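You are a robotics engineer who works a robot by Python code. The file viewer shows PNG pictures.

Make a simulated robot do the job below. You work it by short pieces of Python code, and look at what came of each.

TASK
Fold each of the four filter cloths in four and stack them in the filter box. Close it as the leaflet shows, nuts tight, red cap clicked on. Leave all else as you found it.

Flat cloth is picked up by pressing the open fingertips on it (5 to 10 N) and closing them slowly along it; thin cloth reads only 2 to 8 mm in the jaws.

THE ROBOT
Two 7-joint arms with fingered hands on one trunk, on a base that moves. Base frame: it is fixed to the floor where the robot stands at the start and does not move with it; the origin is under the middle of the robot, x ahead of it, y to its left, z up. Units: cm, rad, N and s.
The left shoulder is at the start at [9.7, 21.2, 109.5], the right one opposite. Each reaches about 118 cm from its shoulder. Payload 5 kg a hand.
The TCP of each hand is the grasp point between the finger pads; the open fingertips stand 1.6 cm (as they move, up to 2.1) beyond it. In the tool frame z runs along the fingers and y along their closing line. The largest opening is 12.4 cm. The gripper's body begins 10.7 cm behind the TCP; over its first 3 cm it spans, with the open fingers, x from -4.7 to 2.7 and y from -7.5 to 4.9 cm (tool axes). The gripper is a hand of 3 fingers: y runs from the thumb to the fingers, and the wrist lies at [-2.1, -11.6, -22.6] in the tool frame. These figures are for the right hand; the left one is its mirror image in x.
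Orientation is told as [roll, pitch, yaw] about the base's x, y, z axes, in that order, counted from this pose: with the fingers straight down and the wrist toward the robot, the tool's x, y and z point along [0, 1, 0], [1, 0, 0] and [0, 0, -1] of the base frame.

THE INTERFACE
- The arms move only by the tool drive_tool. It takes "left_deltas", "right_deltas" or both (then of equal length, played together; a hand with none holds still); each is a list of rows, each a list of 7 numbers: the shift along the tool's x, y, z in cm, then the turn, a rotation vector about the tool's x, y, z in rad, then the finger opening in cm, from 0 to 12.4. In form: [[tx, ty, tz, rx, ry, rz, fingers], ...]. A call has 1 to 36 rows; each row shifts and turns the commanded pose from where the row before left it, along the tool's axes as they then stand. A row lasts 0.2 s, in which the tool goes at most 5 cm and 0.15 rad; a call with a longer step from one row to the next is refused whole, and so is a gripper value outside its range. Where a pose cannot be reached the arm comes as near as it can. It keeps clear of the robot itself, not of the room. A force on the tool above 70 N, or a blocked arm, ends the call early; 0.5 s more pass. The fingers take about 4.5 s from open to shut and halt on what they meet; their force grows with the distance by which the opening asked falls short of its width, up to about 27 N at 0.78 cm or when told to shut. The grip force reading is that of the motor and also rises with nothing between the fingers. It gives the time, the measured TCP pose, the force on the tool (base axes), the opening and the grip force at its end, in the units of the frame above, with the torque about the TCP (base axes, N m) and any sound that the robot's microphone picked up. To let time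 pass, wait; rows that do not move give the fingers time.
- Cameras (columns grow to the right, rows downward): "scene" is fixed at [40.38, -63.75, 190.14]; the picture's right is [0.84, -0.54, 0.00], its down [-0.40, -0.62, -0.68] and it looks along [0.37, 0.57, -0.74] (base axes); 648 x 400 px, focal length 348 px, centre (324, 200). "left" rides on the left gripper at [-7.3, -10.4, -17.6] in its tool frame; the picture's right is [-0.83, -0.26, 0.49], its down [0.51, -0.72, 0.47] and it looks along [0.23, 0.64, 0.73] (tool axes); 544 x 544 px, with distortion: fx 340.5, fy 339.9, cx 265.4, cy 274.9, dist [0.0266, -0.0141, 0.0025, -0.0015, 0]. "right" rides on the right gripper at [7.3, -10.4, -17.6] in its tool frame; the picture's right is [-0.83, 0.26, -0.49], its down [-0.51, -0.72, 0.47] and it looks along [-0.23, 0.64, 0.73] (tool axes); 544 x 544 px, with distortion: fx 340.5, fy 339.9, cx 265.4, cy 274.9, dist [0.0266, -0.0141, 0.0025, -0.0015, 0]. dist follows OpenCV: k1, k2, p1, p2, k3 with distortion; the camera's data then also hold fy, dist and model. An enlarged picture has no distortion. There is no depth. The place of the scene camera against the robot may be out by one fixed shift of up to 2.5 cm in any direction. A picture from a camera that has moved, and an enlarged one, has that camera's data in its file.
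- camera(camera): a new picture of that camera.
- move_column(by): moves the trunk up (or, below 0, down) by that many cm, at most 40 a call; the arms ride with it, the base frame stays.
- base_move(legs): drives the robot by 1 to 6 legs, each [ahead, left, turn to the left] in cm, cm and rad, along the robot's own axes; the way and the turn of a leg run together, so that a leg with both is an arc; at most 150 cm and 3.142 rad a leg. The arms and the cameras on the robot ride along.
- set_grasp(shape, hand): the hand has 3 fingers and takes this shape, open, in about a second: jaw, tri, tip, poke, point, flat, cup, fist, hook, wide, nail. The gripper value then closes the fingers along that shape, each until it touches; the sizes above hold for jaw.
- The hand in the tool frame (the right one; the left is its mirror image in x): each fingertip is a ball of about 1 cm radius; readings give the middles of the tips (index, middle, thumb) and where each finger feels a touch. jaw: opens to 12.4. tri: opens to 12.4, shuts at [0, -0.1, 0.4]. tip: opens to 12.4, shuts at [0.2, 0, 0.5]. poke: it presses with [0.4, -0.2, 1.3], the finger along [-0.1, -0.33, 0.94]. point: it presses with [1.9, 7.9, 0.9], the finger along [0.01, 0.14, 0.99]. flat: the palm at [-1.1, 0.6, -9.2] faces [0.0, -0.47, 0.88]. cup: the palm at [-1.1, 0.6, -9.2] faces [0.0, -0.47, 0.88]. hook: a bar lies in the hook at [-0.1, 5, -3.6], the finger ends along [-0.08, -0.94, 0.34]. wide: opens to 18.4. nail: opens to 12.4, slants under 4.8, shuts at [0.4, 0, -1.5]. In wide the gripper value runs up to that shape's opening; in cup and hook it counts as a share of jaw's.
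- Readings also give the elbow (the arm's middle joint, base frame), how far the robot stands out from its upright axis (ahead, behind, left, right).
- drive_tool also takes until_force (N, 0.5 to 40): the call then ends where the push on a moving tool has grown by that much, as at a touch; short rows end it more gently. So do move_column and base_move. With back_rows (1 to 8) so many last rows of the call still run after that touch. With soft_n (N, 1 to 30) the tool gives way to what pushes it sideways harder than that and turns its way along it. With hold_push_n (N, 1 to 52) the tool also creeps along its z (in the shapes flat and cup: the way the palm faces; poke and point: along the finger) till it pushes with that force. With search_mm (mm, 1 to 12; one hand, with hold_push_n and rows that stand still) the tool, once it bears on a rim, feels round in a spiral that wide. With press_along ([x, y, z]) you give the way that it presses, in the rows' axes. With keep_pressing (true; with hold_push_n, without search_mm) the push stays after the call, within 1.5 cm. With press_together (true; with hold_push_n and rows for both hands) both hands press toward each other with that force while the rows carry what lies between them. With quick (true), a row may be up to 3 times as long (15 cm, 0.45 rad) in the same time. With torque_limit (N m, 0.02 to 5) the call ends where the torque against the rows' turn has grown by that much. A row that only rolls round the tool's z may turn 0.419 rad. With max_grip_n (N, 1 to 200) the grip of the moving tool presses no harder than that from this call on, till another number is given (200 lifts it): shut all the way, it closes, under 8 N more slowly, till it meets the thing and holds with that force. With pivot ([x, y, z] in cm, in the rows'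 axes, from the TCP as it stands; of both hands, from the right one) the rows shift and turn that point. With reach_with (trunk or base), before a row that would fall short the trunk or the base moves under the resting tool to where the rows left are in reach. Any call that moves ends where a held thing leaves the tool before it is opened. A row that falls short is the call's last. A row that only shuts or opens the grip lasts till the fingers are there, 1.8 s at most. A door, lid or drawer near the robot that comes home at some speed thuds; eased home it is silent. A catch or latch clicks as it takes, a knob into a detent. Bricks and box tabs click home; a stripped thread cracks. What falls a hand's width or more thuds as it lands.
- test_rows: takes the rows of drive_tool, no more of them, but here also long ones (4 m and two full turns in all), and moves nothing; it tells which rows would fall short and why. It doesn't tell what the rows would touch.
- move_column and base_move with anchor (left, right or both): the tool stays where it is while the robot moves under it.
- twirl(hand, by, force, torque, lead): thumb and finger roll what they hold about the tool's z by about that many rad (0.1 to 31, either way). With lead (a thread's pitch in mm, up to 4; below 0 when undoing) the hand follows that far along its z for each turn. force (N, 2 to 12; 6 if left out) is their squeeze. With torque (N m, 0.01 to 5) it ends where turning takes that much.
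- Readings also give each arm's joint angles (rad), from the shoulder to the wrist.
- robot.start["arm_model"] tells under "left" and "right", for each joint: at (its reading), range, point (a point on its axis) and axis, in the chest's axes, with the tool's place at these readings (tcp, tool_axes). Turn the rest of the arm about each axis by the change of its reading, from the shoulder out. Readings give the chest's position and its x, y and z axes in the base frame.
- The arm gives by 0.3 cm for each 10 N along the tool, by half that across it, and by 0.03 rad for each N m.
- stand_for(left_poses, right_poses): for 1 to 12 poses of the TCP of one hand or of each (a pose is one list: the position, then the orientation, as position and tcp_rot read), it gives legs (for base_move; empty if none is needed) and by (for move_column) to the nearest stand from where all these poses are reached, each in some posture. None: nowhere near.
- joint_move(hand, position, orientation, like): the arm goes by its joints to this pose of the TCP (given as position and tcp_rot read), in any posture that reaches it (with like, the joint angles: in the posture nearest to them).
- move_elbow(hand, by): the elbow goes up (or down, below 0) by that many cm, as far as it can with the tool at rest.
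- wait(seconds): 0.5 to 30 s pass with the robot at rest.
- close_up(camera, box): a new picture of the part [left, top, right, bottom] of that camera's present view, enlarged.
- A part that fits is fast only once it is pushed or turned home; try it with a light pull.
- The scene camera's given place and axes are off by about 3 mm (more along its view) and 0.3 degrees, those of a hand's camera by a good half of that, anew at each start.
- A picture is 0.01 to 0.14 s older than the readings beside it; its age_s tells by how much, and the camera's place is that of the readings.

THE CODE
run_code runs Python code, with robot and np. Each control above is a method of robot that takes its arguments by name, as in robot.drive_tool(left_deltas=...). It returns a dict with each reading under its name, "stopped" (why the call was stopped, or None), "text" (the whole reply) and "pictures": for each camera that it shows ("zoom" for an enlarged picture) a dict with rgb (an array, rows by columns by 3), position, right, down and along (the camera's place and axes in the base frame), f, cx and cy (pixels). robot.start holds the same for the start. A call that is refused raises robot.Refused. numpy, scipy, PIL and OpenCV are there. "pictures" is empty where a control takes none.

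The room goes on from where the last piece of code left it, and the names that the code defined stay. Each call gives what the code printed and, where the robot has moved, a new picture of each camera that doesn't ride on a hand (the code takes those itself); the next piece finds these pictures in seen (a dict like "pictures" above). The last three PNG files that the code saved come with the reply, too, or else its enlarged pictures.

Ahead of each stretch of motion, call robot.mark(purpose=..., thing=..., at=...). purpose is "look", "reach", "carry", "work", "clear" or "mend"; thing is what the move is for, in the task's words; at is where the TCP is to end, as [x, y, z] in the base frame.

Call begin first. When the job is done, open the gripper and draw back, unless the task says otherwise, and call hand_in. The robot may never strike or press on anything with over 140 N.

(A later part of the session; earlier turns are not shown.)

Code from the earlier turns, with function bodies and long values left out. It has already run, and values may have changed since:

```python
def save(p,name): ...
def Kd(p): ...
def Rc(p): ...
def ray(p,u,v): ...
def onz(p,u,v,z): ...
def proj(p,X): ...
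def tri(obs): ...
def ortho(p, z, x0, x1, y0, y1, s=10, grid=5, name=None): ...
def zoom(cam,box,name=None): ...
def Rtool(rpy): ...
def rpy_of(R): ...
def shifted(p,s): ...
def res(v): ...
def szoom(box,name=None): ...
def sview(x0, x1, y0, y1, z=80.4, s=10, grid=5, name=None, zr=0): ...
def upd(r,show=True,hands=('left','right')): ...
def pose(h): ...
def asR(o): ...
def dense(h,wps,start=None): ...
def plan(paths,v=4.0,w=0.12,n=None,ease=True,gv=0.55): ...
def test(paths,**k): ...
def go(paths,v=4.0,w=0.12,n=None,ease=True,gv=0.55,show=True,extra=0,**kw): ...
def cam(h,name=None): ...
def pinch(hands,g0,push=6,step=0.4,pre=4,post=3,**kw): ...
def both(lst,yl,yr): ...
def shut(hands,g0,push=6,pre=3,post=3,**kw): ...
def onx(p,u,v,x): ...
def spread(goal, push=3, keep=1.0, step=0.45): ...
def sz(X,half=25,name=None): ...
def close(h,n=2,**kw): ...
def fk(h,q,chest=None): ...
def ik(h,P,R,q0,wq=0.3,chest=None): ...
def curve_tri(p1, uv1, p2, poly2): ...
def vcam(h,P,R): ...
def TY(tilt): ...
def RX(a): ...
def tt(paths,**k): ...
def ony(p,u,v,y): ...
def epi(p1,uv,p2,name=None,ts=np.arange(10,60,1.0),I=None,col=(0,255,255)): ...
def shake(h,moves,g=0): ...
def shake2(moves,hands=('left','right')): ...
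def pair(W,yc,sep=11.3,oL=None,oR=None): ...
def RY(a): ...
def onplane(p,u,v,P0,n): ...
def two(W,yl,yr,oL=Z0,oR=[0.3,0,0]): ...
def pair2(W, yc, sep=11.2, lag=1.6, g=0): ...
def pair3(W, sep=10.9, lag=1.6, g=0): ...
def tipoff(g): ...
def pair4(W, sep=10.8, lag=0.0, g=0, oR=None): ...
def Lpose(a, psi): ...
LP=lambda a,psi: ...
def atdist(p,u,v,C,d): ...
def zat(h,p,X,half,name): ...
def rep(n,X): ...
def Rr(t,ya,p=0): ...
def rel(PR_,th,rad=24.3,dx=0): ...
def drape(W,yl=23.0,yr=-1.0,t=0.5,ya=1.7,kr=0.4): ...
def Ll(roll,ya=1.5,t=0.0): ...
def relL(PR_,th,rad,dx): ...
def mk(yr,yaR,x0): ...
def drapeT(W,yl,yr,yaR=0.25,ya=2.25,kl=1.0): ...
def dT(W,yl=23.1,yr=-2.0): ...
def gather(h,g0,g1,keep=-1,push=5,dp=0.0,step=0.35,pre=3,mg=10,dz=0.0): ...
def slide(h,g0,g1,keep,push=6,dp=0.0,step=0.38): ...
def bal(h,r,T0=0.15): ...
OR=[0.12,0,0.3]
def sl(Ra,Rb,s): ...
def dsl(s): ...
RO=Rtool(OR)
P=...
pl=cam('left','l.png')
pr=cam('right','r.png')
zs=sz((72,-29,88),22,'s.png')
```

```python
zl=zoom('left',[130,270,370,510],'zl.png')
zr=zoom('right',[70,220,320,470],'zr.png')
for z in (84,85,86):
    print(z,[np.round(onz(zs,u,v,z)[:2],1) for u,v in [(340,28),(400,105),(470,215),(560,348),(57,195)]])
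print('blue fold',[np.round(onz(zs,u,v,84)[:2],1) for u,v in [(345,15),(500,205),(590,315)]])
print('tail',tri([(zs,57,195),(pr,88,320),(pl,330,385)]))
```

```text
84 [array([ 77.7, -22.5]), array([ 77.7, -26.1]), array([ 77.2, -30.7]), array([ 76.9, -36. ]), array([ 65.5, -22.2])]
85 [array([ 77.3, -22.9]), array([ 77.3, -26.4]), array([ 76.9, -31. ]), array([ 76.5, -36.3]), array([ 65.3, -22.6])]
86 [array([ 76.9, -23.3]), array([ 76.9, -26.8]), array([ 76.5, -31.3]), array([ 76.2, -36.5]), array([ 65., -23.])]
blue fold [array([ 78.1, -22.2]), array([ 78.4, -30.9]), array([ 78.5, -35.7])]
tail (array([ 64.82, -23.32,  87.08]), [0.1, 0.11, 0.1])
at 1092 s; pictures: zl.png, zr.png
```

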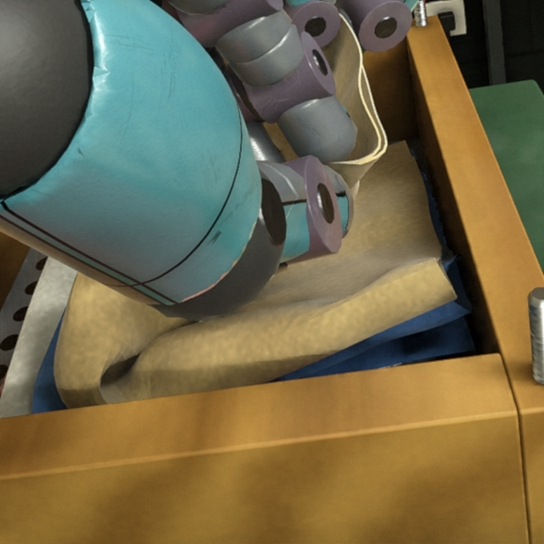

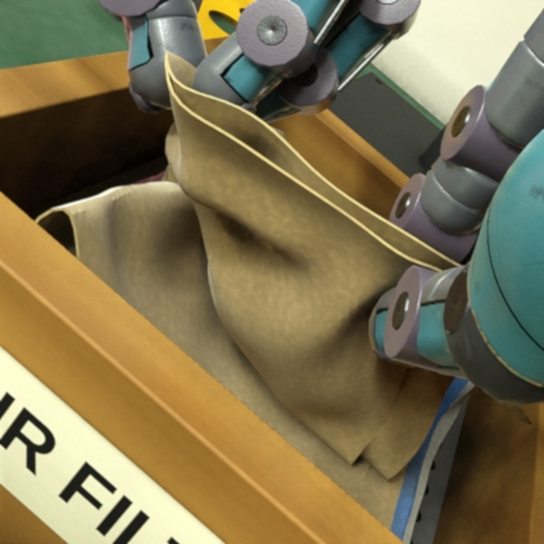

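```python
robot.mark(purpose='mend', thing='tan filter cloth', at=[80.5,-22.8,95.4])
P={'left':[((72.0,-23.0,94.4),LP(-.9,1),0),((76.3,-22.9,95.9),LP(-.65,.97),0),((80.5,-22.8,95.4),LP(-.55,.95),0)],
   'right':[((72.4,-31.8,94.0),RY(-0.45)@RO,0),((77.0,-31.8,95.5),RY(-0.3)@RO,0),((81.2,-31.8,95.0),RY(-0.22)@RO,0)]}
print(tt(P))
r=go(P,v=1.6,w=0.08,extra=1)
pl=cam('left','l.png'); pr=cam('right','r.png')
zs=sz((73,-29,88),22,'s.png')
```

```text
7 every row is in reach
True
t 1094.8 stopped: None
  left [80.51, -22.83, 95.41] [-1.11, -0.312, -1.019] F [1.4, -0.5, -0.5] T [-0.03, 0.09, -0.24] w 0.53 gf 9.0
  right [81.32, -31.74, 94.9] [0.059, -0.213, 0.309] F [0.0, 0.1, -0.1] T [-0.01, 0.03, -0.02] w 0.0 gf 7.2
at 1095 s; pictures: scene, l.png, r.png, s.png
```

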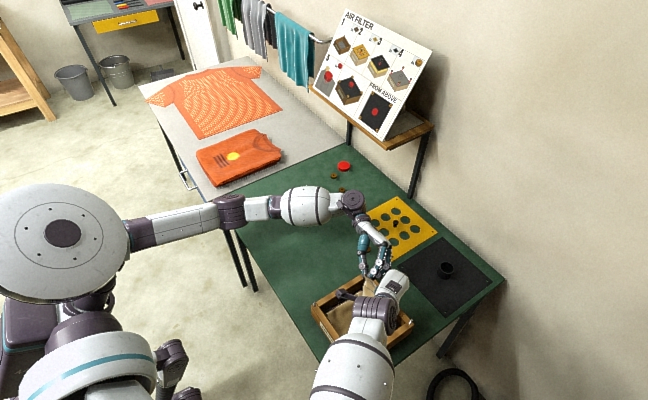

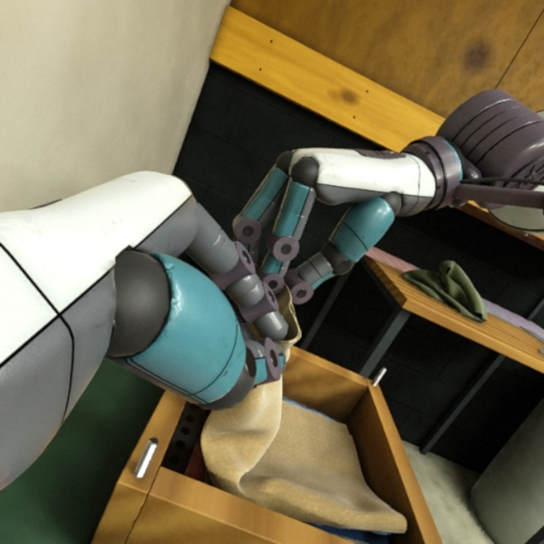

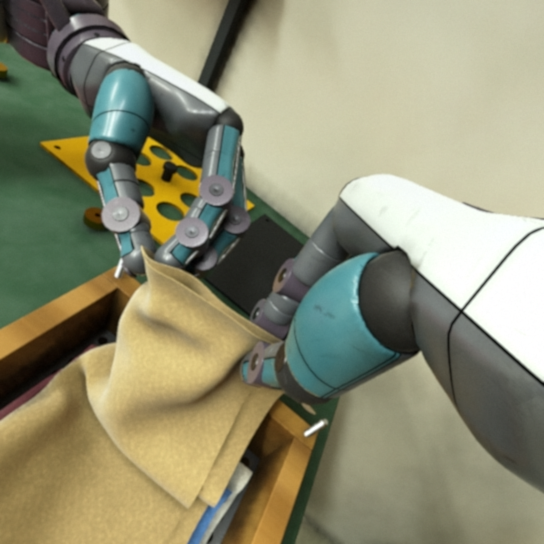

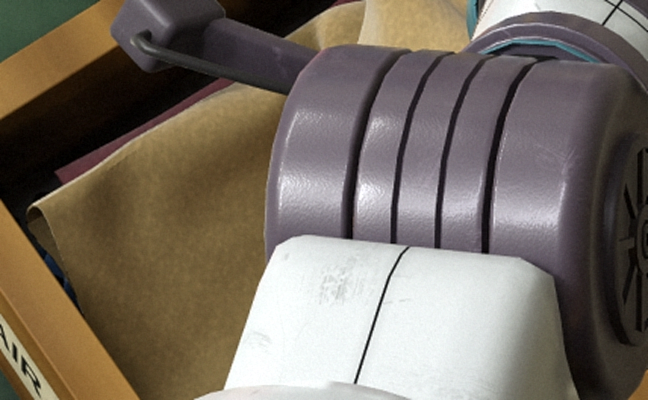

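```python
zl=zoom('left',[180,340,384,544],'zl.png')
zr=zoom('right',[60,300,304,544],'zr.png')
for uv in [(203,435),(205,465),(220,487),(250,499),(406,522)]:
    print(uv,ony(pl,*uv,-22.6))
print('belly',[curve_tri(pr,uv,pl,[(282,395),(278,430),(262,455),(240,480)]) for uv in [(95,400),(130,455),(188,507)]])
```

```text
(203, 435) [ 81.42 -22.6   87.32]
(205, 465) [ 80.32 -22.6   84.96]
(220, 487) [ 78.6  -22.6   83.61]
(250, 499) [ 76.23 -22.6   83.66]
(406, 522) [ 65.62 -22.6   87.37]
belly [(array([ 76.2, -25.3,  86.2]), 0.0, array([268., 446.])), (array([ 75.2, -29.4,  86. ]), 0.01, array([280., 415.])), (array([ 75. , -34.1,  85.1]), 0.56, array([282., 395.]))]
at 1095 s; pictures: zl.png, zr.png
```

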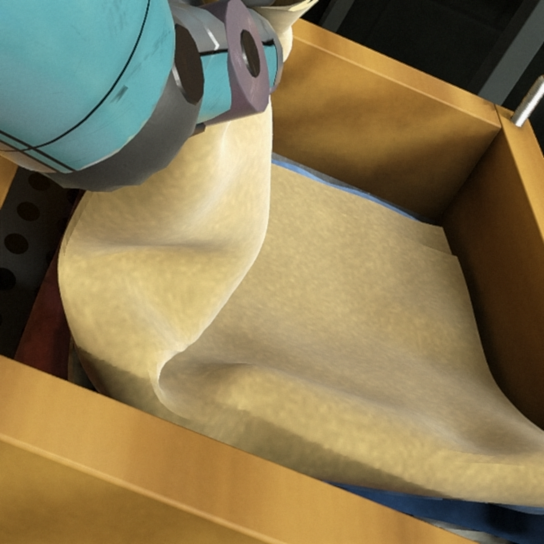

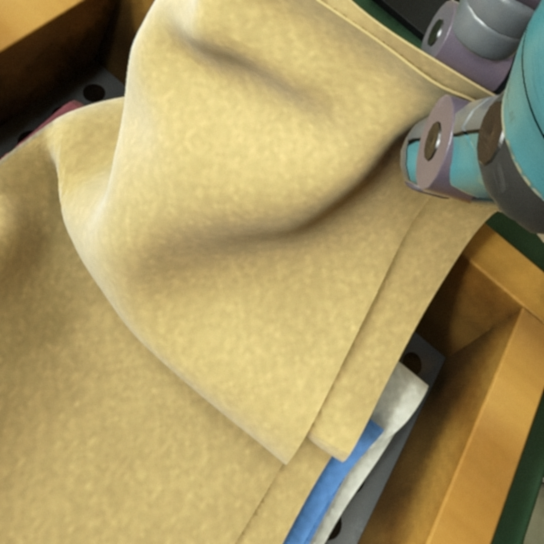

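```python
P={'left':[((84.5,-22.5,96.6),[-0.85,-0.05,-0.55],0),((87.8,-22.2,95.3),[-0.7,0.2,-0.2],0),((88.6,-22.1,92.9),[-0.7,0.3,-0.1],0)],
   'right':[((84.9,-31.7,96.4),RY(0.0)@RO,0),((88.1,-31.65,95.3),RY(0.2)@RO,0),((88.9,-31.65,92.9),RY(0.3)@RO,0)]}
print(tt(P))
r=go(P,v=1.6,w=0.09,extra=1)
pl=cam('left','l.png'); pr=cam('right','r.png')
zs=sz((73,-29,88),22,'s.png')
```

```text
12 every row is in reach
True
t 1099.3 stopped: None
  left [88.66, -22.06, 92.83] [-0.698, 0.293, -0.096] F [1.3, -0.6, 0.1] T [0.07, 0.2, -0.15] w 0.53 gf 8.9
  right [88.82, -31.66, 92.94] [0.21, 0.287, 0.314] F [0.3, 0.4, -0.5] T [-0.06, 0.07, -0.01] w 0.0 gf 6.4
at 1100 s; pictures: scene, l.png, r.png, s.png
```

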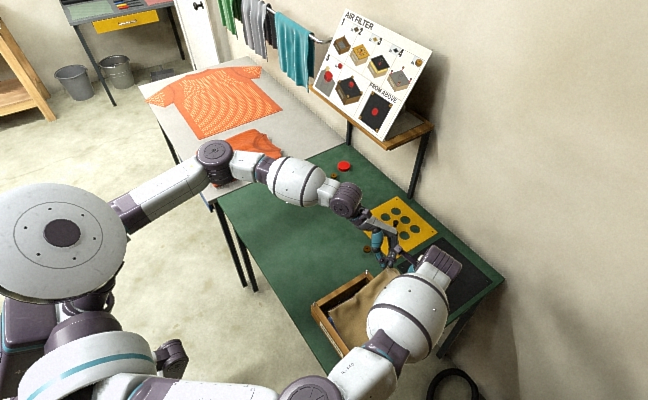

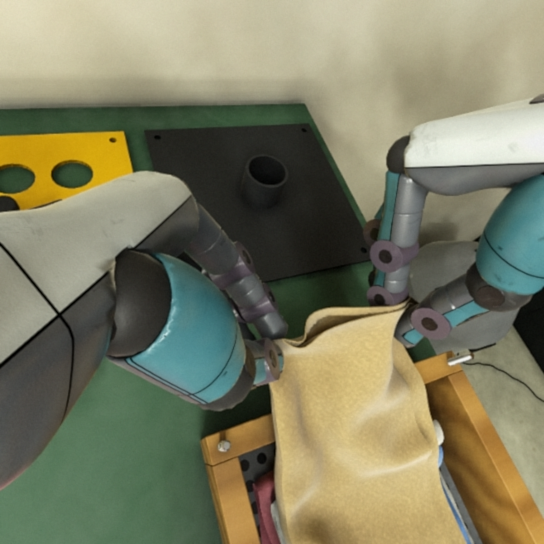

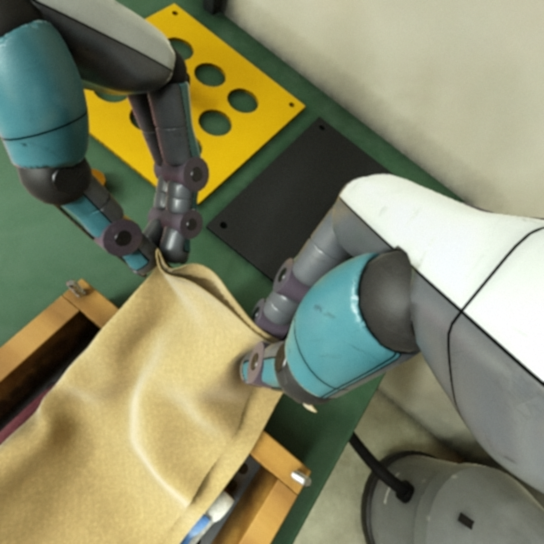

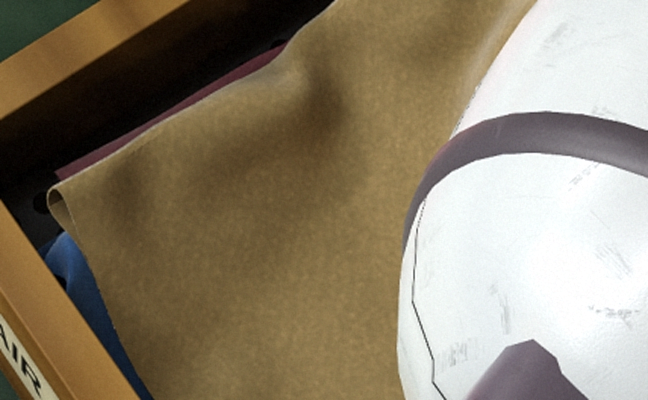

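```python
zl=zoom('left',[270,340,474,544],'zl.png')
zr=zoom('right',[60,320,284,544],'zr.png')
print(onz(zs,50,192,87.0),onz(zs,110,340,85.0))
```

```text
[ 65.7  -23.09  87.  ] [ 65.07 -27.75  85.  ]
at 1103 s; pictures: zl.png, zr.png
```

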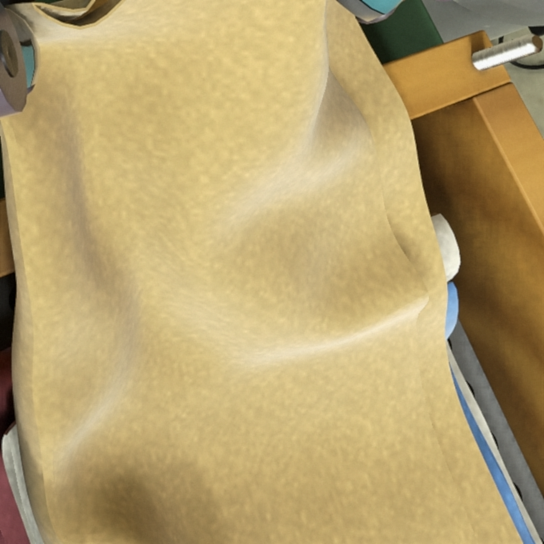

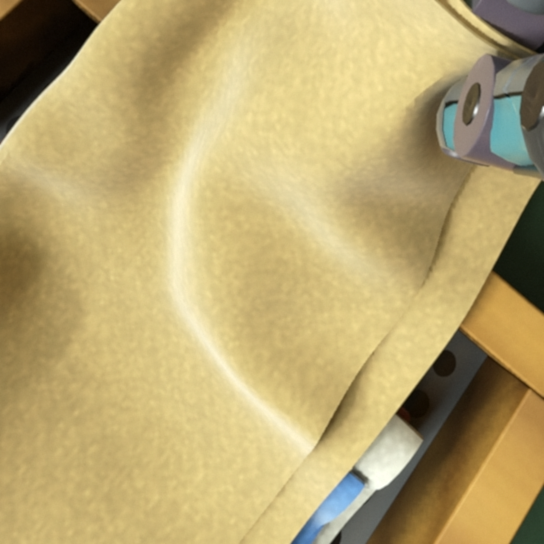

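```python
print('ridge',tri([(zl,427,299),(zr,316,446)]), 'hem pt', tri([(zl,384,200),(zr,378,345)]))
P={'left':[((88.8,-22.1,92.6),[-0.7,0.3,-0.1],0)],
   'right':[((90.2,-31.5,92.4),RY(0.35)@RO,0)]}
r=go(P,v=0.7,w=0.09,extra=1)
pl=cam('left'); pr=cam('right')
zl=zoom('left',[270,340,474,544],'zl.png')
zr=zoom('right',[60,320,284,544],'zr.png')
zs=sz((73,-29,88),22,'s.png')
```

```text
ridge (array([ 78.77, -34.57,  86.24]), [0.17, 0.17]) hem pt (array([ 81.72, -34.2 ,  86.85]), [0.18, 0.18])
t 1106.2 stopped: None
  left [88.76, -22.08, 92.65] [-0.701, 0.304, -0.098] F [1.3, -0.2, -0.3] T [-0.01, 0.16, -0.14] w 0.53 gf 8.7
  right [90.18, -31.48, 92.43] [0.229, 0.335, 0.319] F [0.1, 0.2, -0.5] T [-0.05, 0.06, -0.02] w 0.0 gf 6.9
at 1107 s; pictures: scene, zl.png, zr.png, s.png
```

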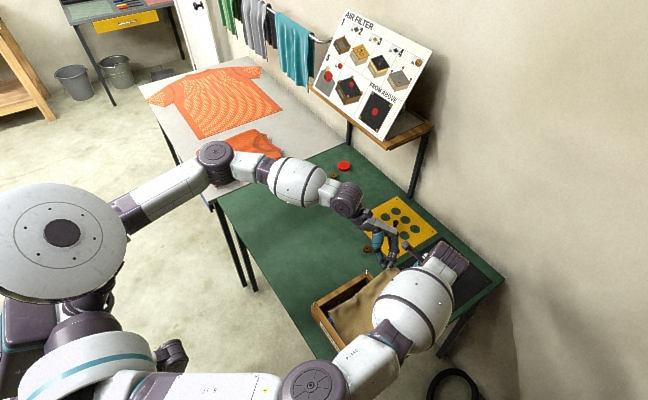

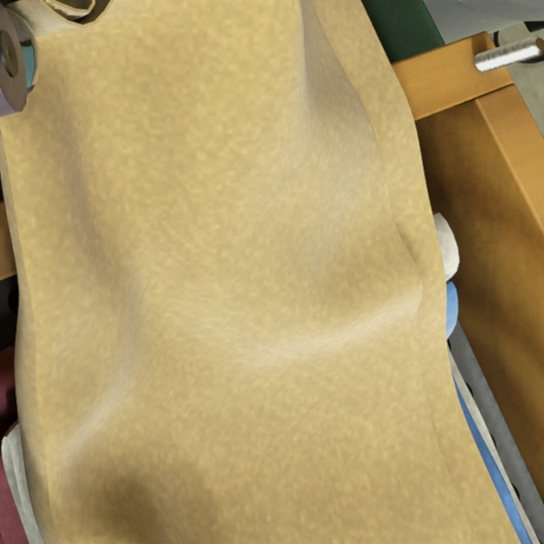

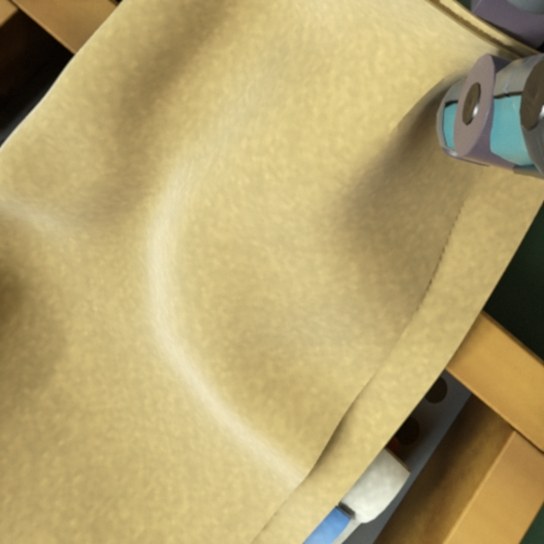

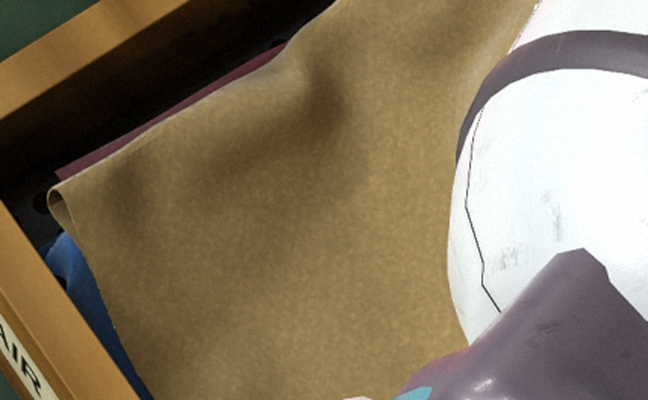

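```python
robot.mark(purpose='work', thing='tan filter cloth', at=[68.8,-22.8,90.3])
OR2=[0.12,0.0,0.8]
P={'left':[((86.5,-22.2,95.6),[-0.7,0.2,-0.15],0),((83.8,-22.4,97.3),[-0.7,0.05,-0.25],0),((83.0,-22.5,95.2),[-0.7,0.0,-0.3],0)],
   'right':[((87.6,-31.5,95.6),[0.2,0.2,0.55],0),((84.8,-31.6,97.3),OR2,0),((84.0,-31.6,95.2),OR2,0)]}
print(tt(P))
r=go(P,v=1.3,w=0.09,extra=1)
pl=cam('left','l.png'); pr=cam('right','r.png')
zs=sz((73,-29,88),22,'s.png')
```

```text
8 every row is in reach
True
t 1110.1 stopped: None
  left [82.97, -22.49, 95.2] [-0.7, 0.002, -0.307] F [1.6, -0.7, -0.1] T [0.03, 0.18, -0.2] w 0.53 gf 8.9
  right [84.01, -31.62, 95.19] [0.117, 0.002, 0.796] F [0.3, 0.9, -0.1] T [-0.12, 0.08, -0.02] w 0.0 gf 7.4
at 1111 s; pictures: scene, l.png, r.png, s.png
```

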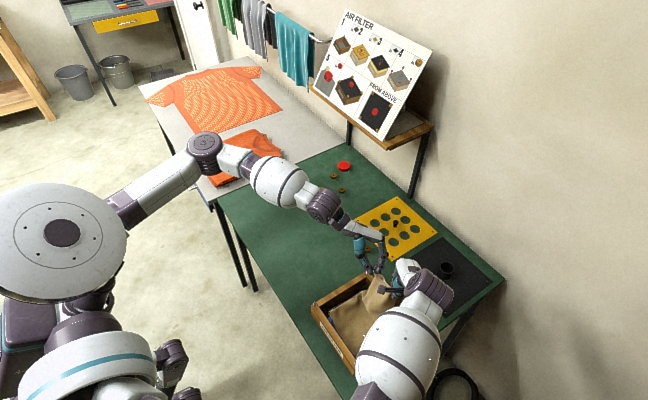

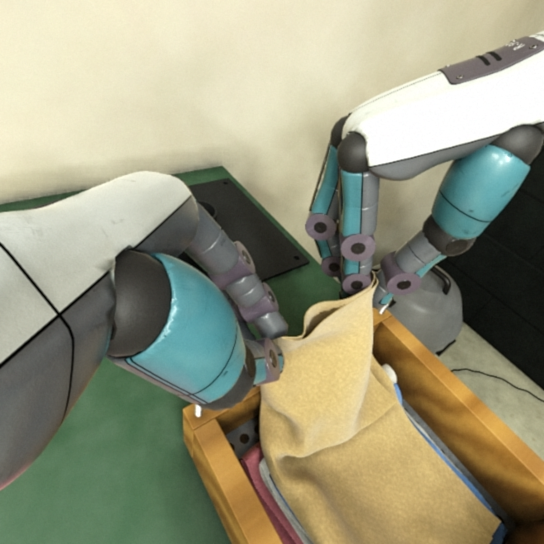

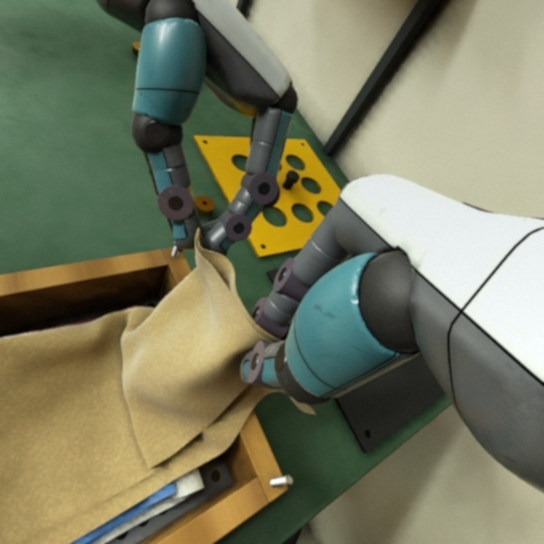

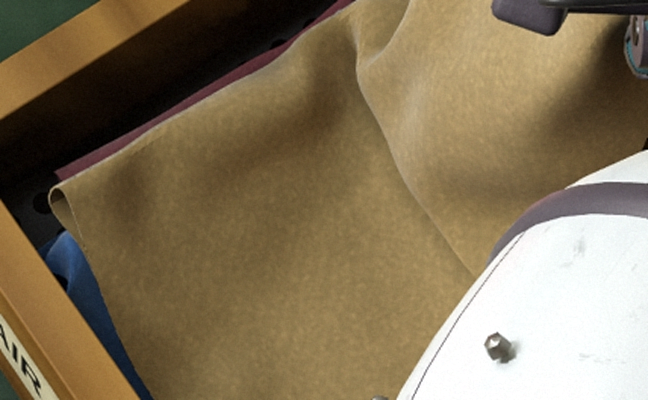

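```python
zl=zoom('left',[250,300,450,500],'zl.png')
zr=zoom('right',[80,290,300,510],'zr.png')
print('ridge hem',tri([(pl,385,412),(pr,150,467)]))
print([curve_tri(pr,uv,pl,[(385,412),(360,430),(340,443),(300,457),(284,457)]) for uv in [(135,440),(125,390),(122,345)]])
```

```text
ridge hem (array([ 77.26, -34.37,  83.65]), [0.28, 0.28])
[(array([ 76.9, -32.4,  85.3]), 0.0, array([379., 416.])), (array([ 76.6, -29.7,  89.3]), 0.0, array([379., 416.])), (array([ 78.1, -24.7,  83.8]), 0.0, array([297., 457.]))]
at 1111 s; pictures: zl.png, zr.png
```

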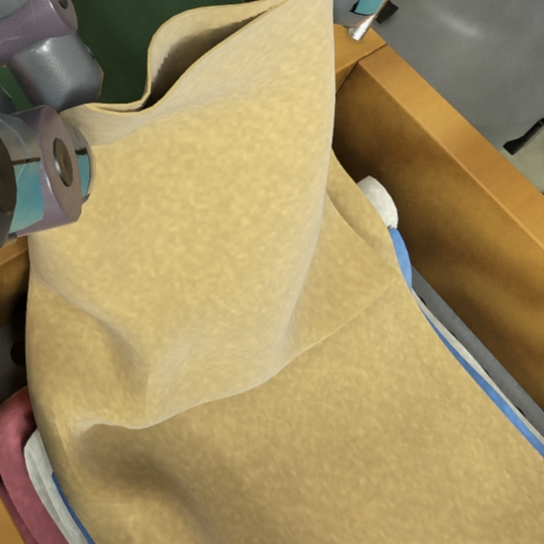

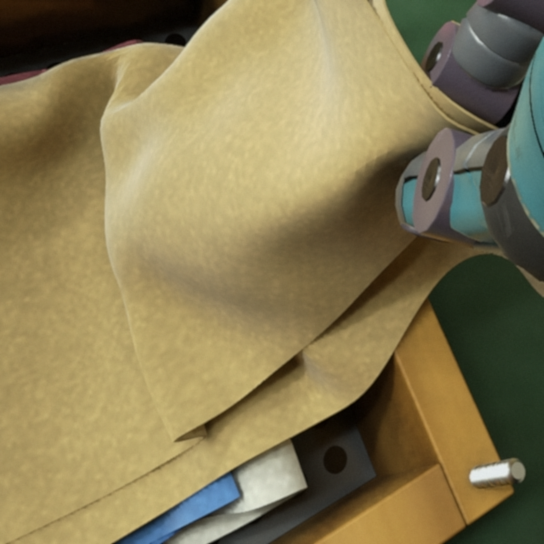

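```python
P={'left':[((79.8,-22.6,95.7),sl(Rtool([-0.7,0,-0.35]),LP(-.5,.95),0.4),0),((76.2,-22.9,95.0),LP(-.55,.95),0)],
   'right':[((80.6,-31.7,95.5),[0.1,-0.1,0.6],0),((76.8,-31.8,94.7),RY(-0.25)@Rtool([0.12,0,0.45]),0)]}
print(tt(P))
r=go(P,v=1.3,w=0.09,extra=1)
pl=cam('left'); pr=cam('right')
zl=zoom('left',[120,310,354,544],'zl.png')
zr=zoom('right',[60,240,330,510],'zr.png')
zs=sz((75,-29,88),20,'s.png')
```

```text
10 every row is in reach
True
t 1113.6 stopped: None
  left [76.19, -22.94, 95.03] [-1.112, -0.314, -1.019] F [1.5, -0.9, -0.4] T [-0.01, 0.08, -0.27] w 0.53 gf 8.9
  right [76.78, -31.8, 94.71] [0.005, -0.224, 0.464] F [-0.1, 0.6, -0.1] T [-0.06, 0.03, -0.05] w 0.0 gf 6.8
at 1114 s; pictures: scene, zl.png, zr.png, s.png
```

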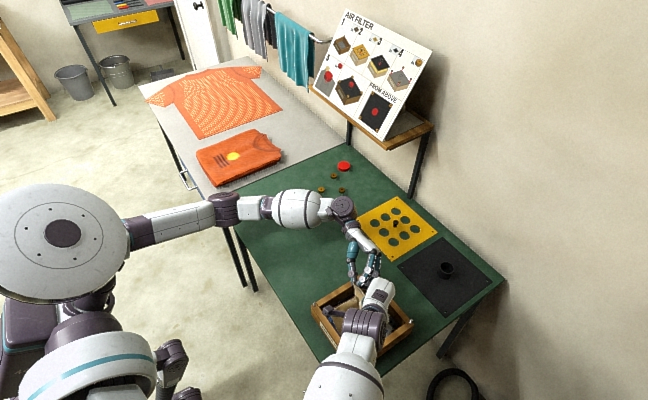

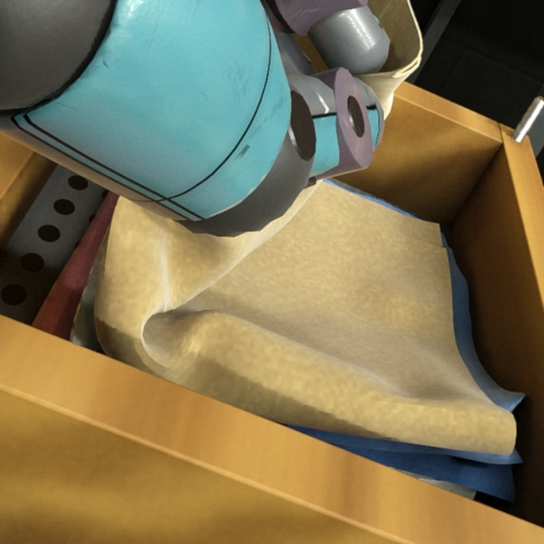

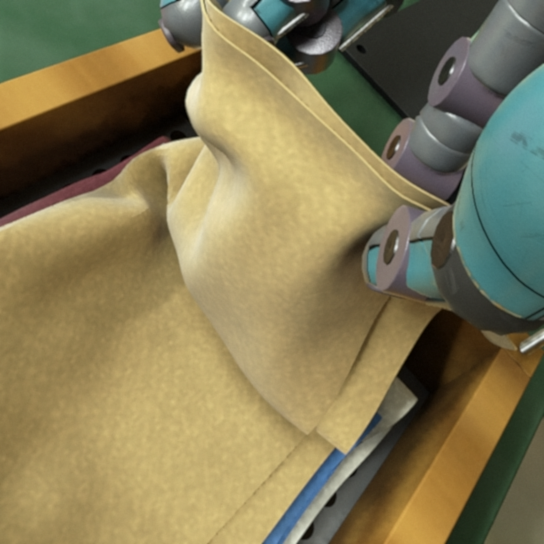

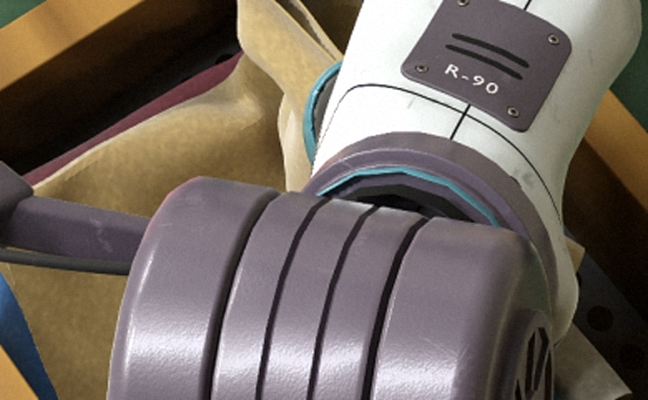

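```python
for uv in [(97,300),(104,352),(145,330),(516,440)]:
    print('crease',uv,ony(zl,*uv,-22.6))
for z in (84,85,86,87):
    print(z,onz(zr,308,432,z),onz(zr,343,461,z),onz(zr,190,285,z))
print([curve_tri(zr,uv,zl,[(160,310),(200,292),(245,262),(285,222),(312,190)]) for uv in [(172,240),(190,285),(230,350),(270,405)]])
print(onz(zs,584,250,86),onz(zs,630,398,84))
zs2=sz((79,-36,85),9,'s.png')
```

```text
crease (97, 300) [ 79.6  -22.6   85.42]
crease (104, 352) [ 78.74 -22.6   83.64]
crease (145, 330) [ 77.91 -22.6   85.07]
crease (516, 440) [ 66.25 -22.6   86.73]
84 [ 75.99 -34.87  84.  ] [ 76.33 -36.58  84.  ] [ 76.1  -27.62  84.  ]
85 [ 75.41 -34.75  85.  ] [ 75.74 -36.39  85.  ] [ 75.52 -27.77  85.  ]
86 [ 74.83 -34.62  86.  ] [ 75.14 -36.2   86.  ] [ 74.94 -27.93  86.  ]
87 [ 74.25 -34.5   87.  ] [ 74.55 -36.01  87.  ] [ 74.35 -28.09  87.  ]
[(array([ 76.9, -25.6,  83.7]), 0.0, array([183., 300.])), (array([ 74.6, -28. ,  86.6]), 0.0, array([288., 218.])), (array([ 74. , -30.6,  86.4]), 0.27, array([312., 190.])), (array([ 74. , -32.7,  85.3]), 0.77, array([312., 190.]))]
[ 81.36 -33.74  86.  ] [ 80.29 -37.61  84.  ]
at 1114 s; pictures: s.png
```

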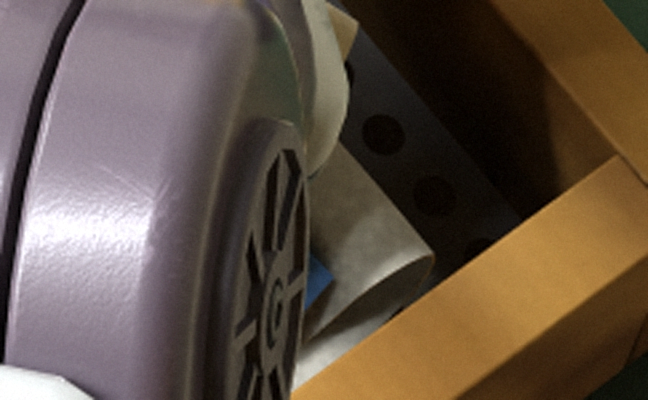

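```python
P={'left':[((72.3,-23.0,92.9),LP(-.85,1),0),((69.3,-23.1,89.8),LP(-1.15,1.05),0)],
   'right':[((72.7,-31.8,92.5),RY(-0.45)@RO,0),((69.4,-31.8,89.2),RY(-0.6)@RO,0)]}
print(tt(P))
r=go(P,v=1.3,w=0.08,extra=1)
pl=cam('left'); pr=cam('right')
zl=zoom('left',[110,250,380,520],'zl.png')
zr=zoom('right',[60,220,330,490],'zr.png')
zs=sz((72,-29,88),22,'s.png')
```

```text
7 every row is in reach
True
t 1115.9 stopped: None
  left [69.36, -23.02, 89.78] [-0.48, -0.463, -1.344] F [1.1, -0.5, 0.2] T [0.08, 0.1, -0.2] w 0.53 gf 9.4
  right [69.39, -31.78, 89.24] [-0.077, -0.571, 0.354] F [0.2, 0.5, 0.3] T [-0.07, 0.1, -0.06] w 0.0 gf 7.2
at 1116 s; pictures: scene, zl.png, zr.png, s.png
```

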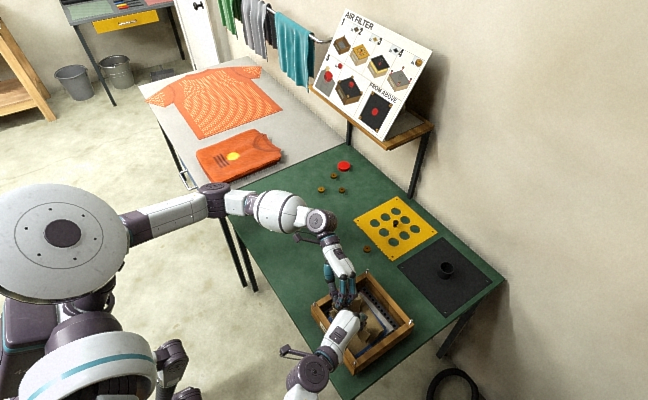

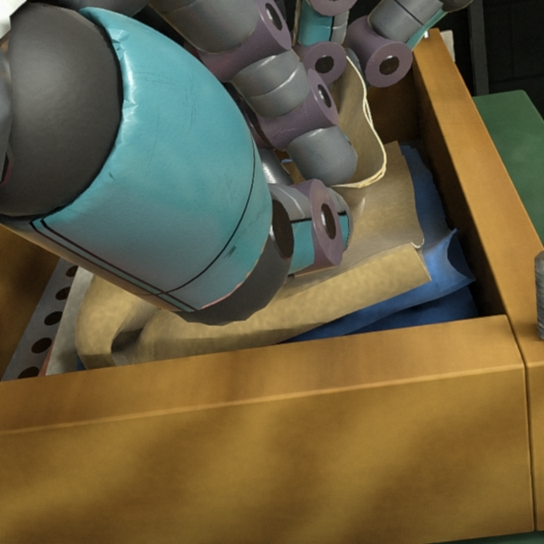

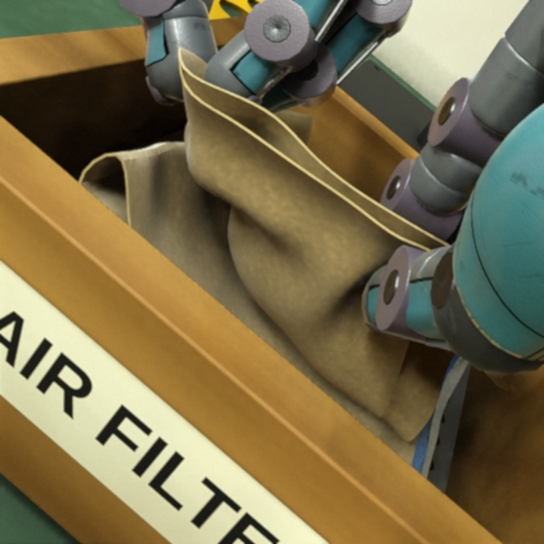

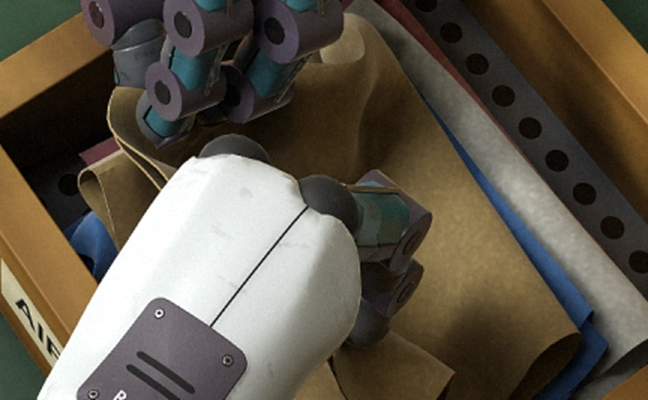

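```python
for z in (84,85,86):
    print(z,'fold',[np.round(onz(zs,u,v,z)[:2],1) for u,v in [(365,25),(420,100),(490,205),(580,335)]],'belly',[np.round(onz(zr,u,v,z)[:2],1) for u,v in [(240,270),(300,350),(385,420),(412,441)]])
print('tail crease',tri([(zs,78,182),(zr,80,180)]),tri([(zl,421,243),(zr,122,155),(zs,96,172)]))
print('held crease corner',tri([(zs,116,88),(zr,181,50)]))
print('tail hem',[onz(zl,398,142,z) for z in (83.5,84.5)])
zs2=sz((74,-35,85),12,'s.png')
```

```text
84 fold [array([ 78.5, -22.9]), array([ 78.4, -26.3]), array([ 78.1, -30.7]), array([ 77.8, -36. ])] belly [array([ 71. , -27.5]), array([ 69.7, -30.9]), array([ 69.9, -34.5]), array([ 70. , -35.7])]
85 fold [array([ 78.1, -23.3]), array([ 78. , -26.6]), array([ 77.7, -31. ]), array([ 77.4, -36.3])] belly [array([ 69.5, -27.7]), array([ 68.3, -30.8]), array([ 68.4, -34.2]), array([ 68.5, -35.3])]
86 fold [array([ 77.7, -23.6]), array([ 77.6, -27. ]), array([ 77.3, -31.3]), array([ 77. , -36.5])] belly [array([ 68. , -27.9]), array([ 66.9, -30.7]), array([ 67. , -33.9]), array([ 67.1, -34.9])]
tail crease (array([ 65.82, -23.1 ,  86.28]), [0.01, 0.01]) (array([ 66.28, -23.43,  87.24]), [0.18, 0.16, 0.07])
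held crease corner (array([ 67.66, -22.62,  90.37]), [0.04, 0.04])
tail hem [array([ 66.08, -35.64,  83.5 ]), array([ 66.13, -34.01,  84.5 ])]
at 1116 s; pictures: s.png
```

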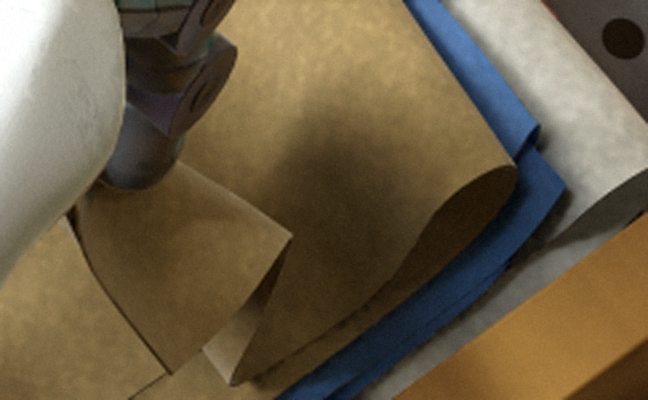

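```python
for y in (-35,-36,-37):
    pts=[ony(zs2,u,v,y) for u,v in [(130,398),(330,340),(440,275),(505,200),(515,170),(480,178),(435,215),(390,280),(330,330),(235,383),(262,310),(291,237)]]
    print(y,[tuple(np.round(p[[0,2]],1)) for p in pts])
print(tri([(zs2,235,383),(zr,412,441)]),tri([(zs2,170,375),(zr,385,420)]))
print(tri([(zs2,291,237),(zr,523,392)]))
```

```text
-35 [(np.float64(69.5), np.float64(82.0)), (np.float64(75.0), np.float64(77.0)), (np.float64(77.9), np.float64(76.3)), (np.float64(79.3), np.float64(78.3)), (np.float64(79.3), np.float64(79.7)), (np.float64(78.2), np.float64(80.7)), (np.float64(77.2), np.float64(80.4)), (np.float64(76.3), np.float64(78.2)), (np.float64(74.9), np.float64(77.7)), (np.float64(72.4), np.float64(78.5)), (np.float64(72.7), np.float64(81.8)), (np.float64(73.0), np.float64(84.9))]
-36 [(np.float64(68.4), np.float64(85.9)), (np.float64(73.7), np.float64(81.2)), (np.float64(76.5), np.float64(80.5)), (np.float64(77.8), np.float64(82.4)), (np.float64(77.8), np.float64(83.8)), (np.float64(76.8), np.float64(84.7)), (np.float64(75.8), np.float64(84.4)), (np.float64(75.0), np.float64(82.3)), (np.float64(73.6), np.float64(81.8)), (np.float64(71.2), np.float64(82.6)), (np.float64(71.5), np.float64(85.8)), (np.float64(71.8), np.float64(88.8))]
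-37 [(np.float64(67.3), np.float64(89.9)), (np.float64(72.3), np.float64(85.3)), (np.float64(75.0), np.float64(84.6)), (np.float64(76.3), np.float64(86.4)), (np.float64(76.3), np.float64(87.8)), (np.float64(75.4), np.float64(88.7)), (np.float64(74.4), np.float64(88.4)), (np.float64(73.6), np.float64(86.4)), (np.float64(72.3), np.float64(85.9)), (np.float64(70.0), np.float64(86.7)), (np.float64(70.2), np.float64(89.7)), (np.float64(70.5), np.float64(92.6))]
(array([ 71.08, -36.07,  83.18]), [0.09, 0.09]) (array([ 70.24, -35.03,  83.47]), [0.44, 0.44])
(array([ 71.5 , -36.66,  87.81]), [1.02, 1.02])
at 1116 s; pictures: none, as the robot has not moved
```

```python
Rf=RY(-0.6)@Rtool([0.12,0,0.12]); Lf=LP(-1.15,1.05)
P={'left':[((68.3,-23.1,89.6),Lf,0)],'right':[((68.1,-31.8,88.9),Rf,0)]}
print(tt(P))
r=go(P,v=0.6,w=0.08)
robot.mark(purpose='clear', thing='tan filter cloth', at=[66,-15,99])
P={'left':[((68.3,-23.1,89.65),Lf,0.8),((68.1,-23.0,89.8),Lf,1.6),((67.2,-21.8,92.2),Lf,1.8),((67,-17,98),Lf,2.0)],
   'right':[((68.1,-31.8,88.95),Rf,0.8),((67.8,-31.8,89.2),Rf,1.6),((66.2,-32.1,91.3),Rf,1.8),((65.5,-34,97.5),Rf,2.0)]}
print(tt(P))
r=go(P,v=1.3,w=0.08,extra=1)
pl=cam('left','l.png'); pr=cam('right','r.png')
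zs=sz((72,-29,86),22,'s.png')
```

```text
2 every row is in reach
True
t 1117.3 stopped: None
  left [68.29, -23.09, 89.59] [-0.473, -0.47, -1.337] F [1.7, -0.4, -0.1] T [0.04, 0.15, -0.28] w 0.53 gf 9.2
  right [68.05, -31.84, 88.85] [0.042, -0.592, 0.148] F [0.1, -0.1, -0.2] T [0.01, 0.03, 0.01] w 0.0 gf 7.3
7 every row is in reach
True
t 1120.7 stopped: None
  left [66.94, -17.02, 98.07] [-0.478, -0.477, -1.342] F [1.5, -0.4, 0.2] T [0.08, 0.13, -0.25] w 1.9 gf 0.1
  right [65.55, -34.0, 97.51] [0.035, -0.597, 0.143] F [0.3, -0.1, -0.1] T [0.01, 0.04, 0.01] w 1.86 gf 0.0
at 1121 s; pictures: scene, l.png, r.png, s.png
```

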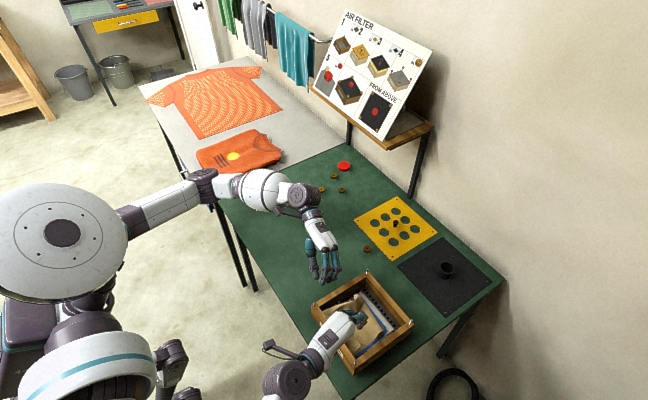

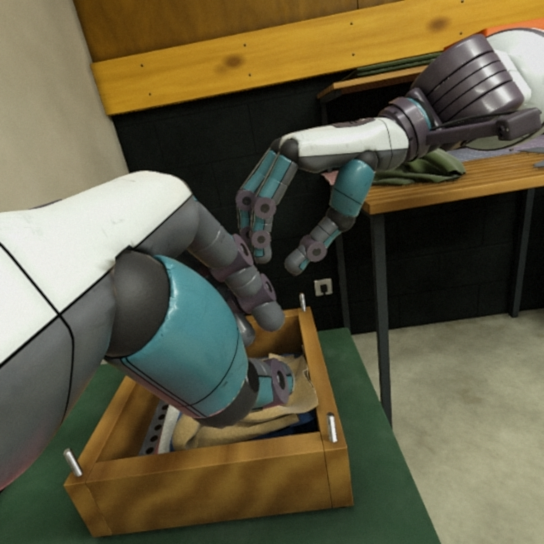

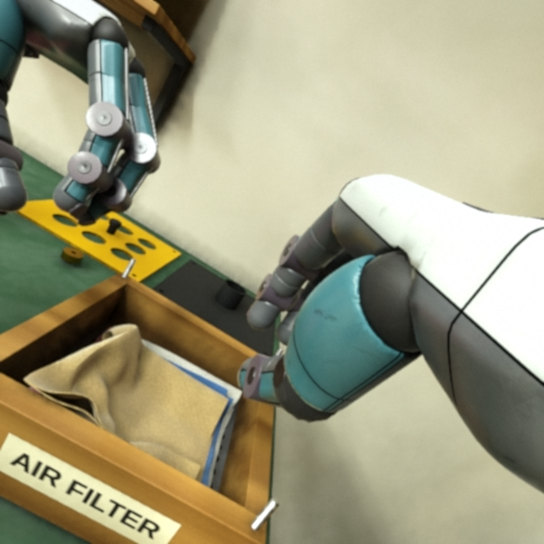

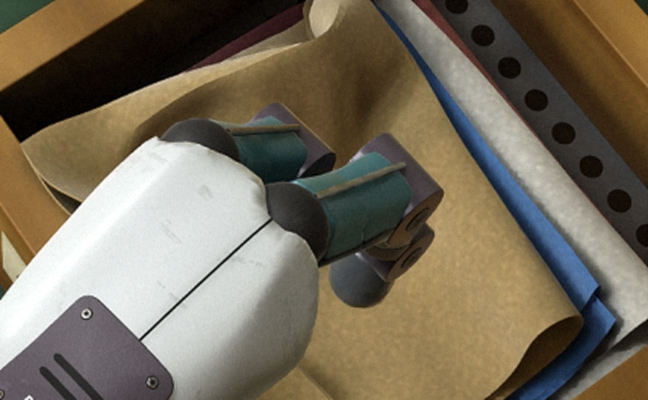

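```python
zl=zoom('left',[220,320,350,450],'zl.png')
zr=zoom('right',[10,290,250,530],'zr.png')
print(tri([(zs,20,143),(pr,24,379),(pl,318,403)]))
```

```text
(array([ 64.03, -22.27,  87.97]), [0.12, 0.1, 0.06])
at 1121 s; pictures: zl.png, zr.png
```

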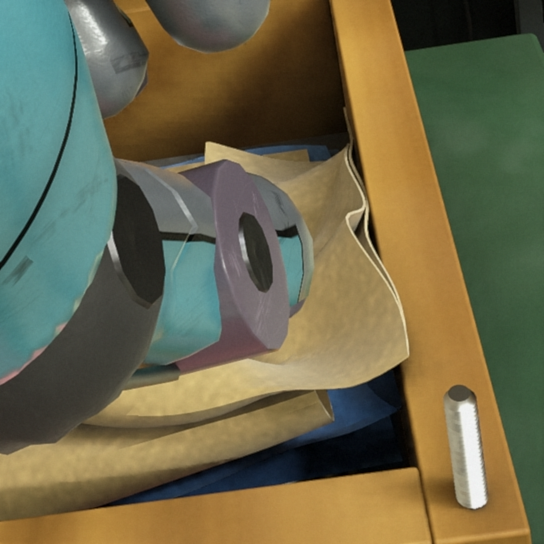

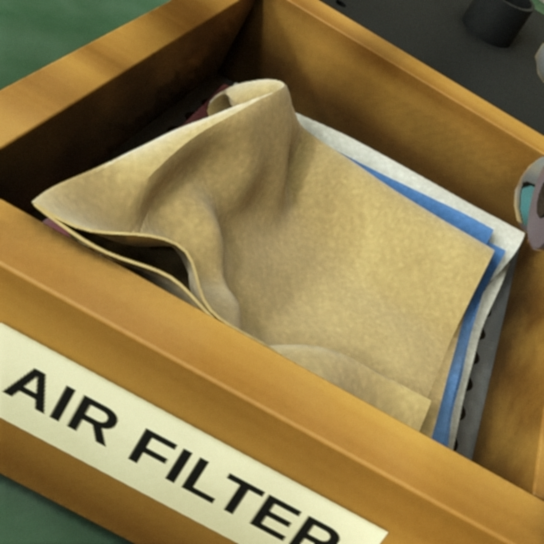

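```python
zl=zoom('left',[260,335,320,395],'zl.png')
zr=zoom('right',[110,410,220,520],'zr.png')
zs2=sz((69,-35,84),12,'s.png')
```

```text
at 1121 s; pictures: zl.png, zr.png, s.png
```

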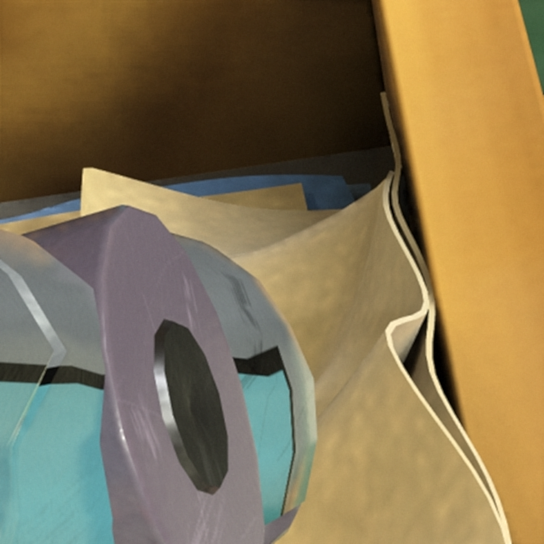

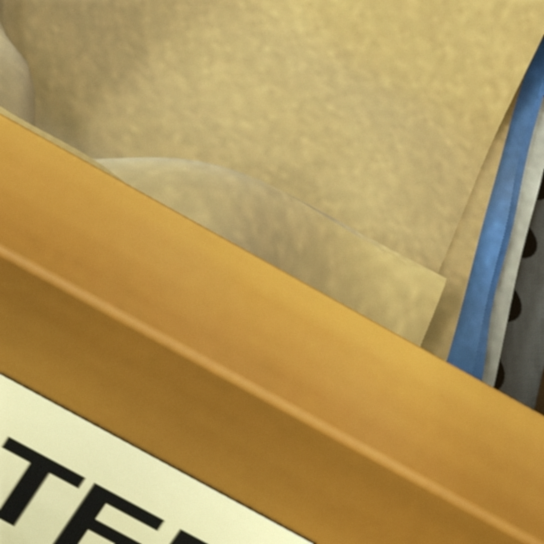

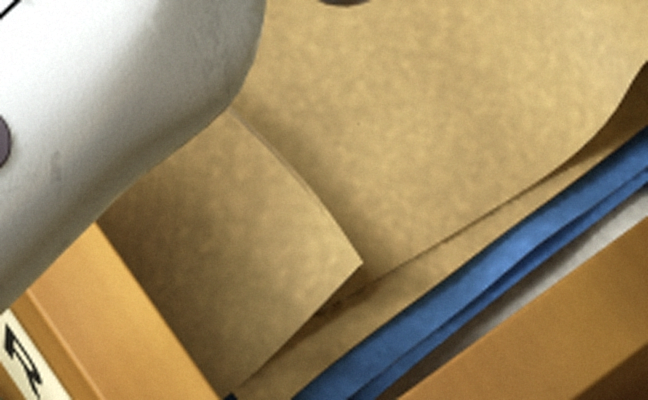

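```python
print('ridge',tri([(zs2,362,263),(zr,445,278),(zl,83,168)]))
print('tail outer',[onz(zl,302,184,z) for z in (82.8,83.3,83.8)])
print('top corner',[ony(zl,390,175,y) for y in (-34,-35,-36)])
print('inner corner',[ony(zl,383,92,y) for y in (-34,-35,-36)])
print('rim inner edge',[onz(zl,u,v,87.3) for u,v in [(378,0),(420,220),(480,440)]])
print('blue',onz(zl,342,176,82.8))
```

```text
ridge (array([ 69.  , -35.86,  83.99]), [0.19, 0.11, 0.11])
tail outer [array([ 66.07, -36.5 ,  82.8 ]), array([ 66.05, -35.82,  83.3 ]), array([ 66.02, -35.13,  83.8 ])]
top corner [array([ 64.78, -34.  ,  84.59]), array([ 64.78, -35.  ,  83.85]), array([ 64.79, -36.  ,  83.12])]
inner corner [array([ 64.7 , -34.  ,  85.93]), array([ 64.7 , -35.  ,  85.23]), array([ 64.71, -36.  ,  84.54])]
rim inner edge [array([ 64.58, -34.11,  87.3 ]), array([ 64.48, -29.35,  87.3 ]), array([ 64.2 , -25.47,  87.3 ])]
blue [ 65.48 -36.57  82.8 ]
at 1121 s; pictures: none, as the robot has not moved
```

```python
robot.mark(purpose='reach', thing='tan filter cloth', at=[74,-27.5,84.8])
oD=[0.0,0.0,0.2]
P={'right':[((71,-29.5,94.5),[0.02,-0.25,0.18],0.8),((74,-27.5,88.5),oD,0.5),((74,-27.5,86.2),oD,0.5)],
   'left':[((67,-13,99.5),Lf,2.0),((67,-10,100),Lf,2.0),((67,-9.5,100),Lf,2.0)]}
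print(tt(P))
r=go(P,v=2.2,w=0.1,extra=2)
pl=cam('left','l.png'); pr=cam('right','r.png')
```

```text
8 every row is in reach
True
t 1123.1 stopped: None
  right [73.94, -27.45, 86.18] [0.001, -0.002, 0.204] F [-0.1, 0.9, -0.1] T [-0.18, 0.02, -0.1] w 0.68 gf 0.1
  left [67.01, -9.5, 99.91] [-0.469, -0.471, -1.346] F [1.3, -0.3, -0.3] T [0.01, 0.13, -0.22] w 1.9 gf 0.0
   | left_mean force: [1.44, -0.16, -0.1]
   | right_mean force: [-0.01, 0.64, -0.17]
at 1123 s; pictures: scene, l.png, r.png
```

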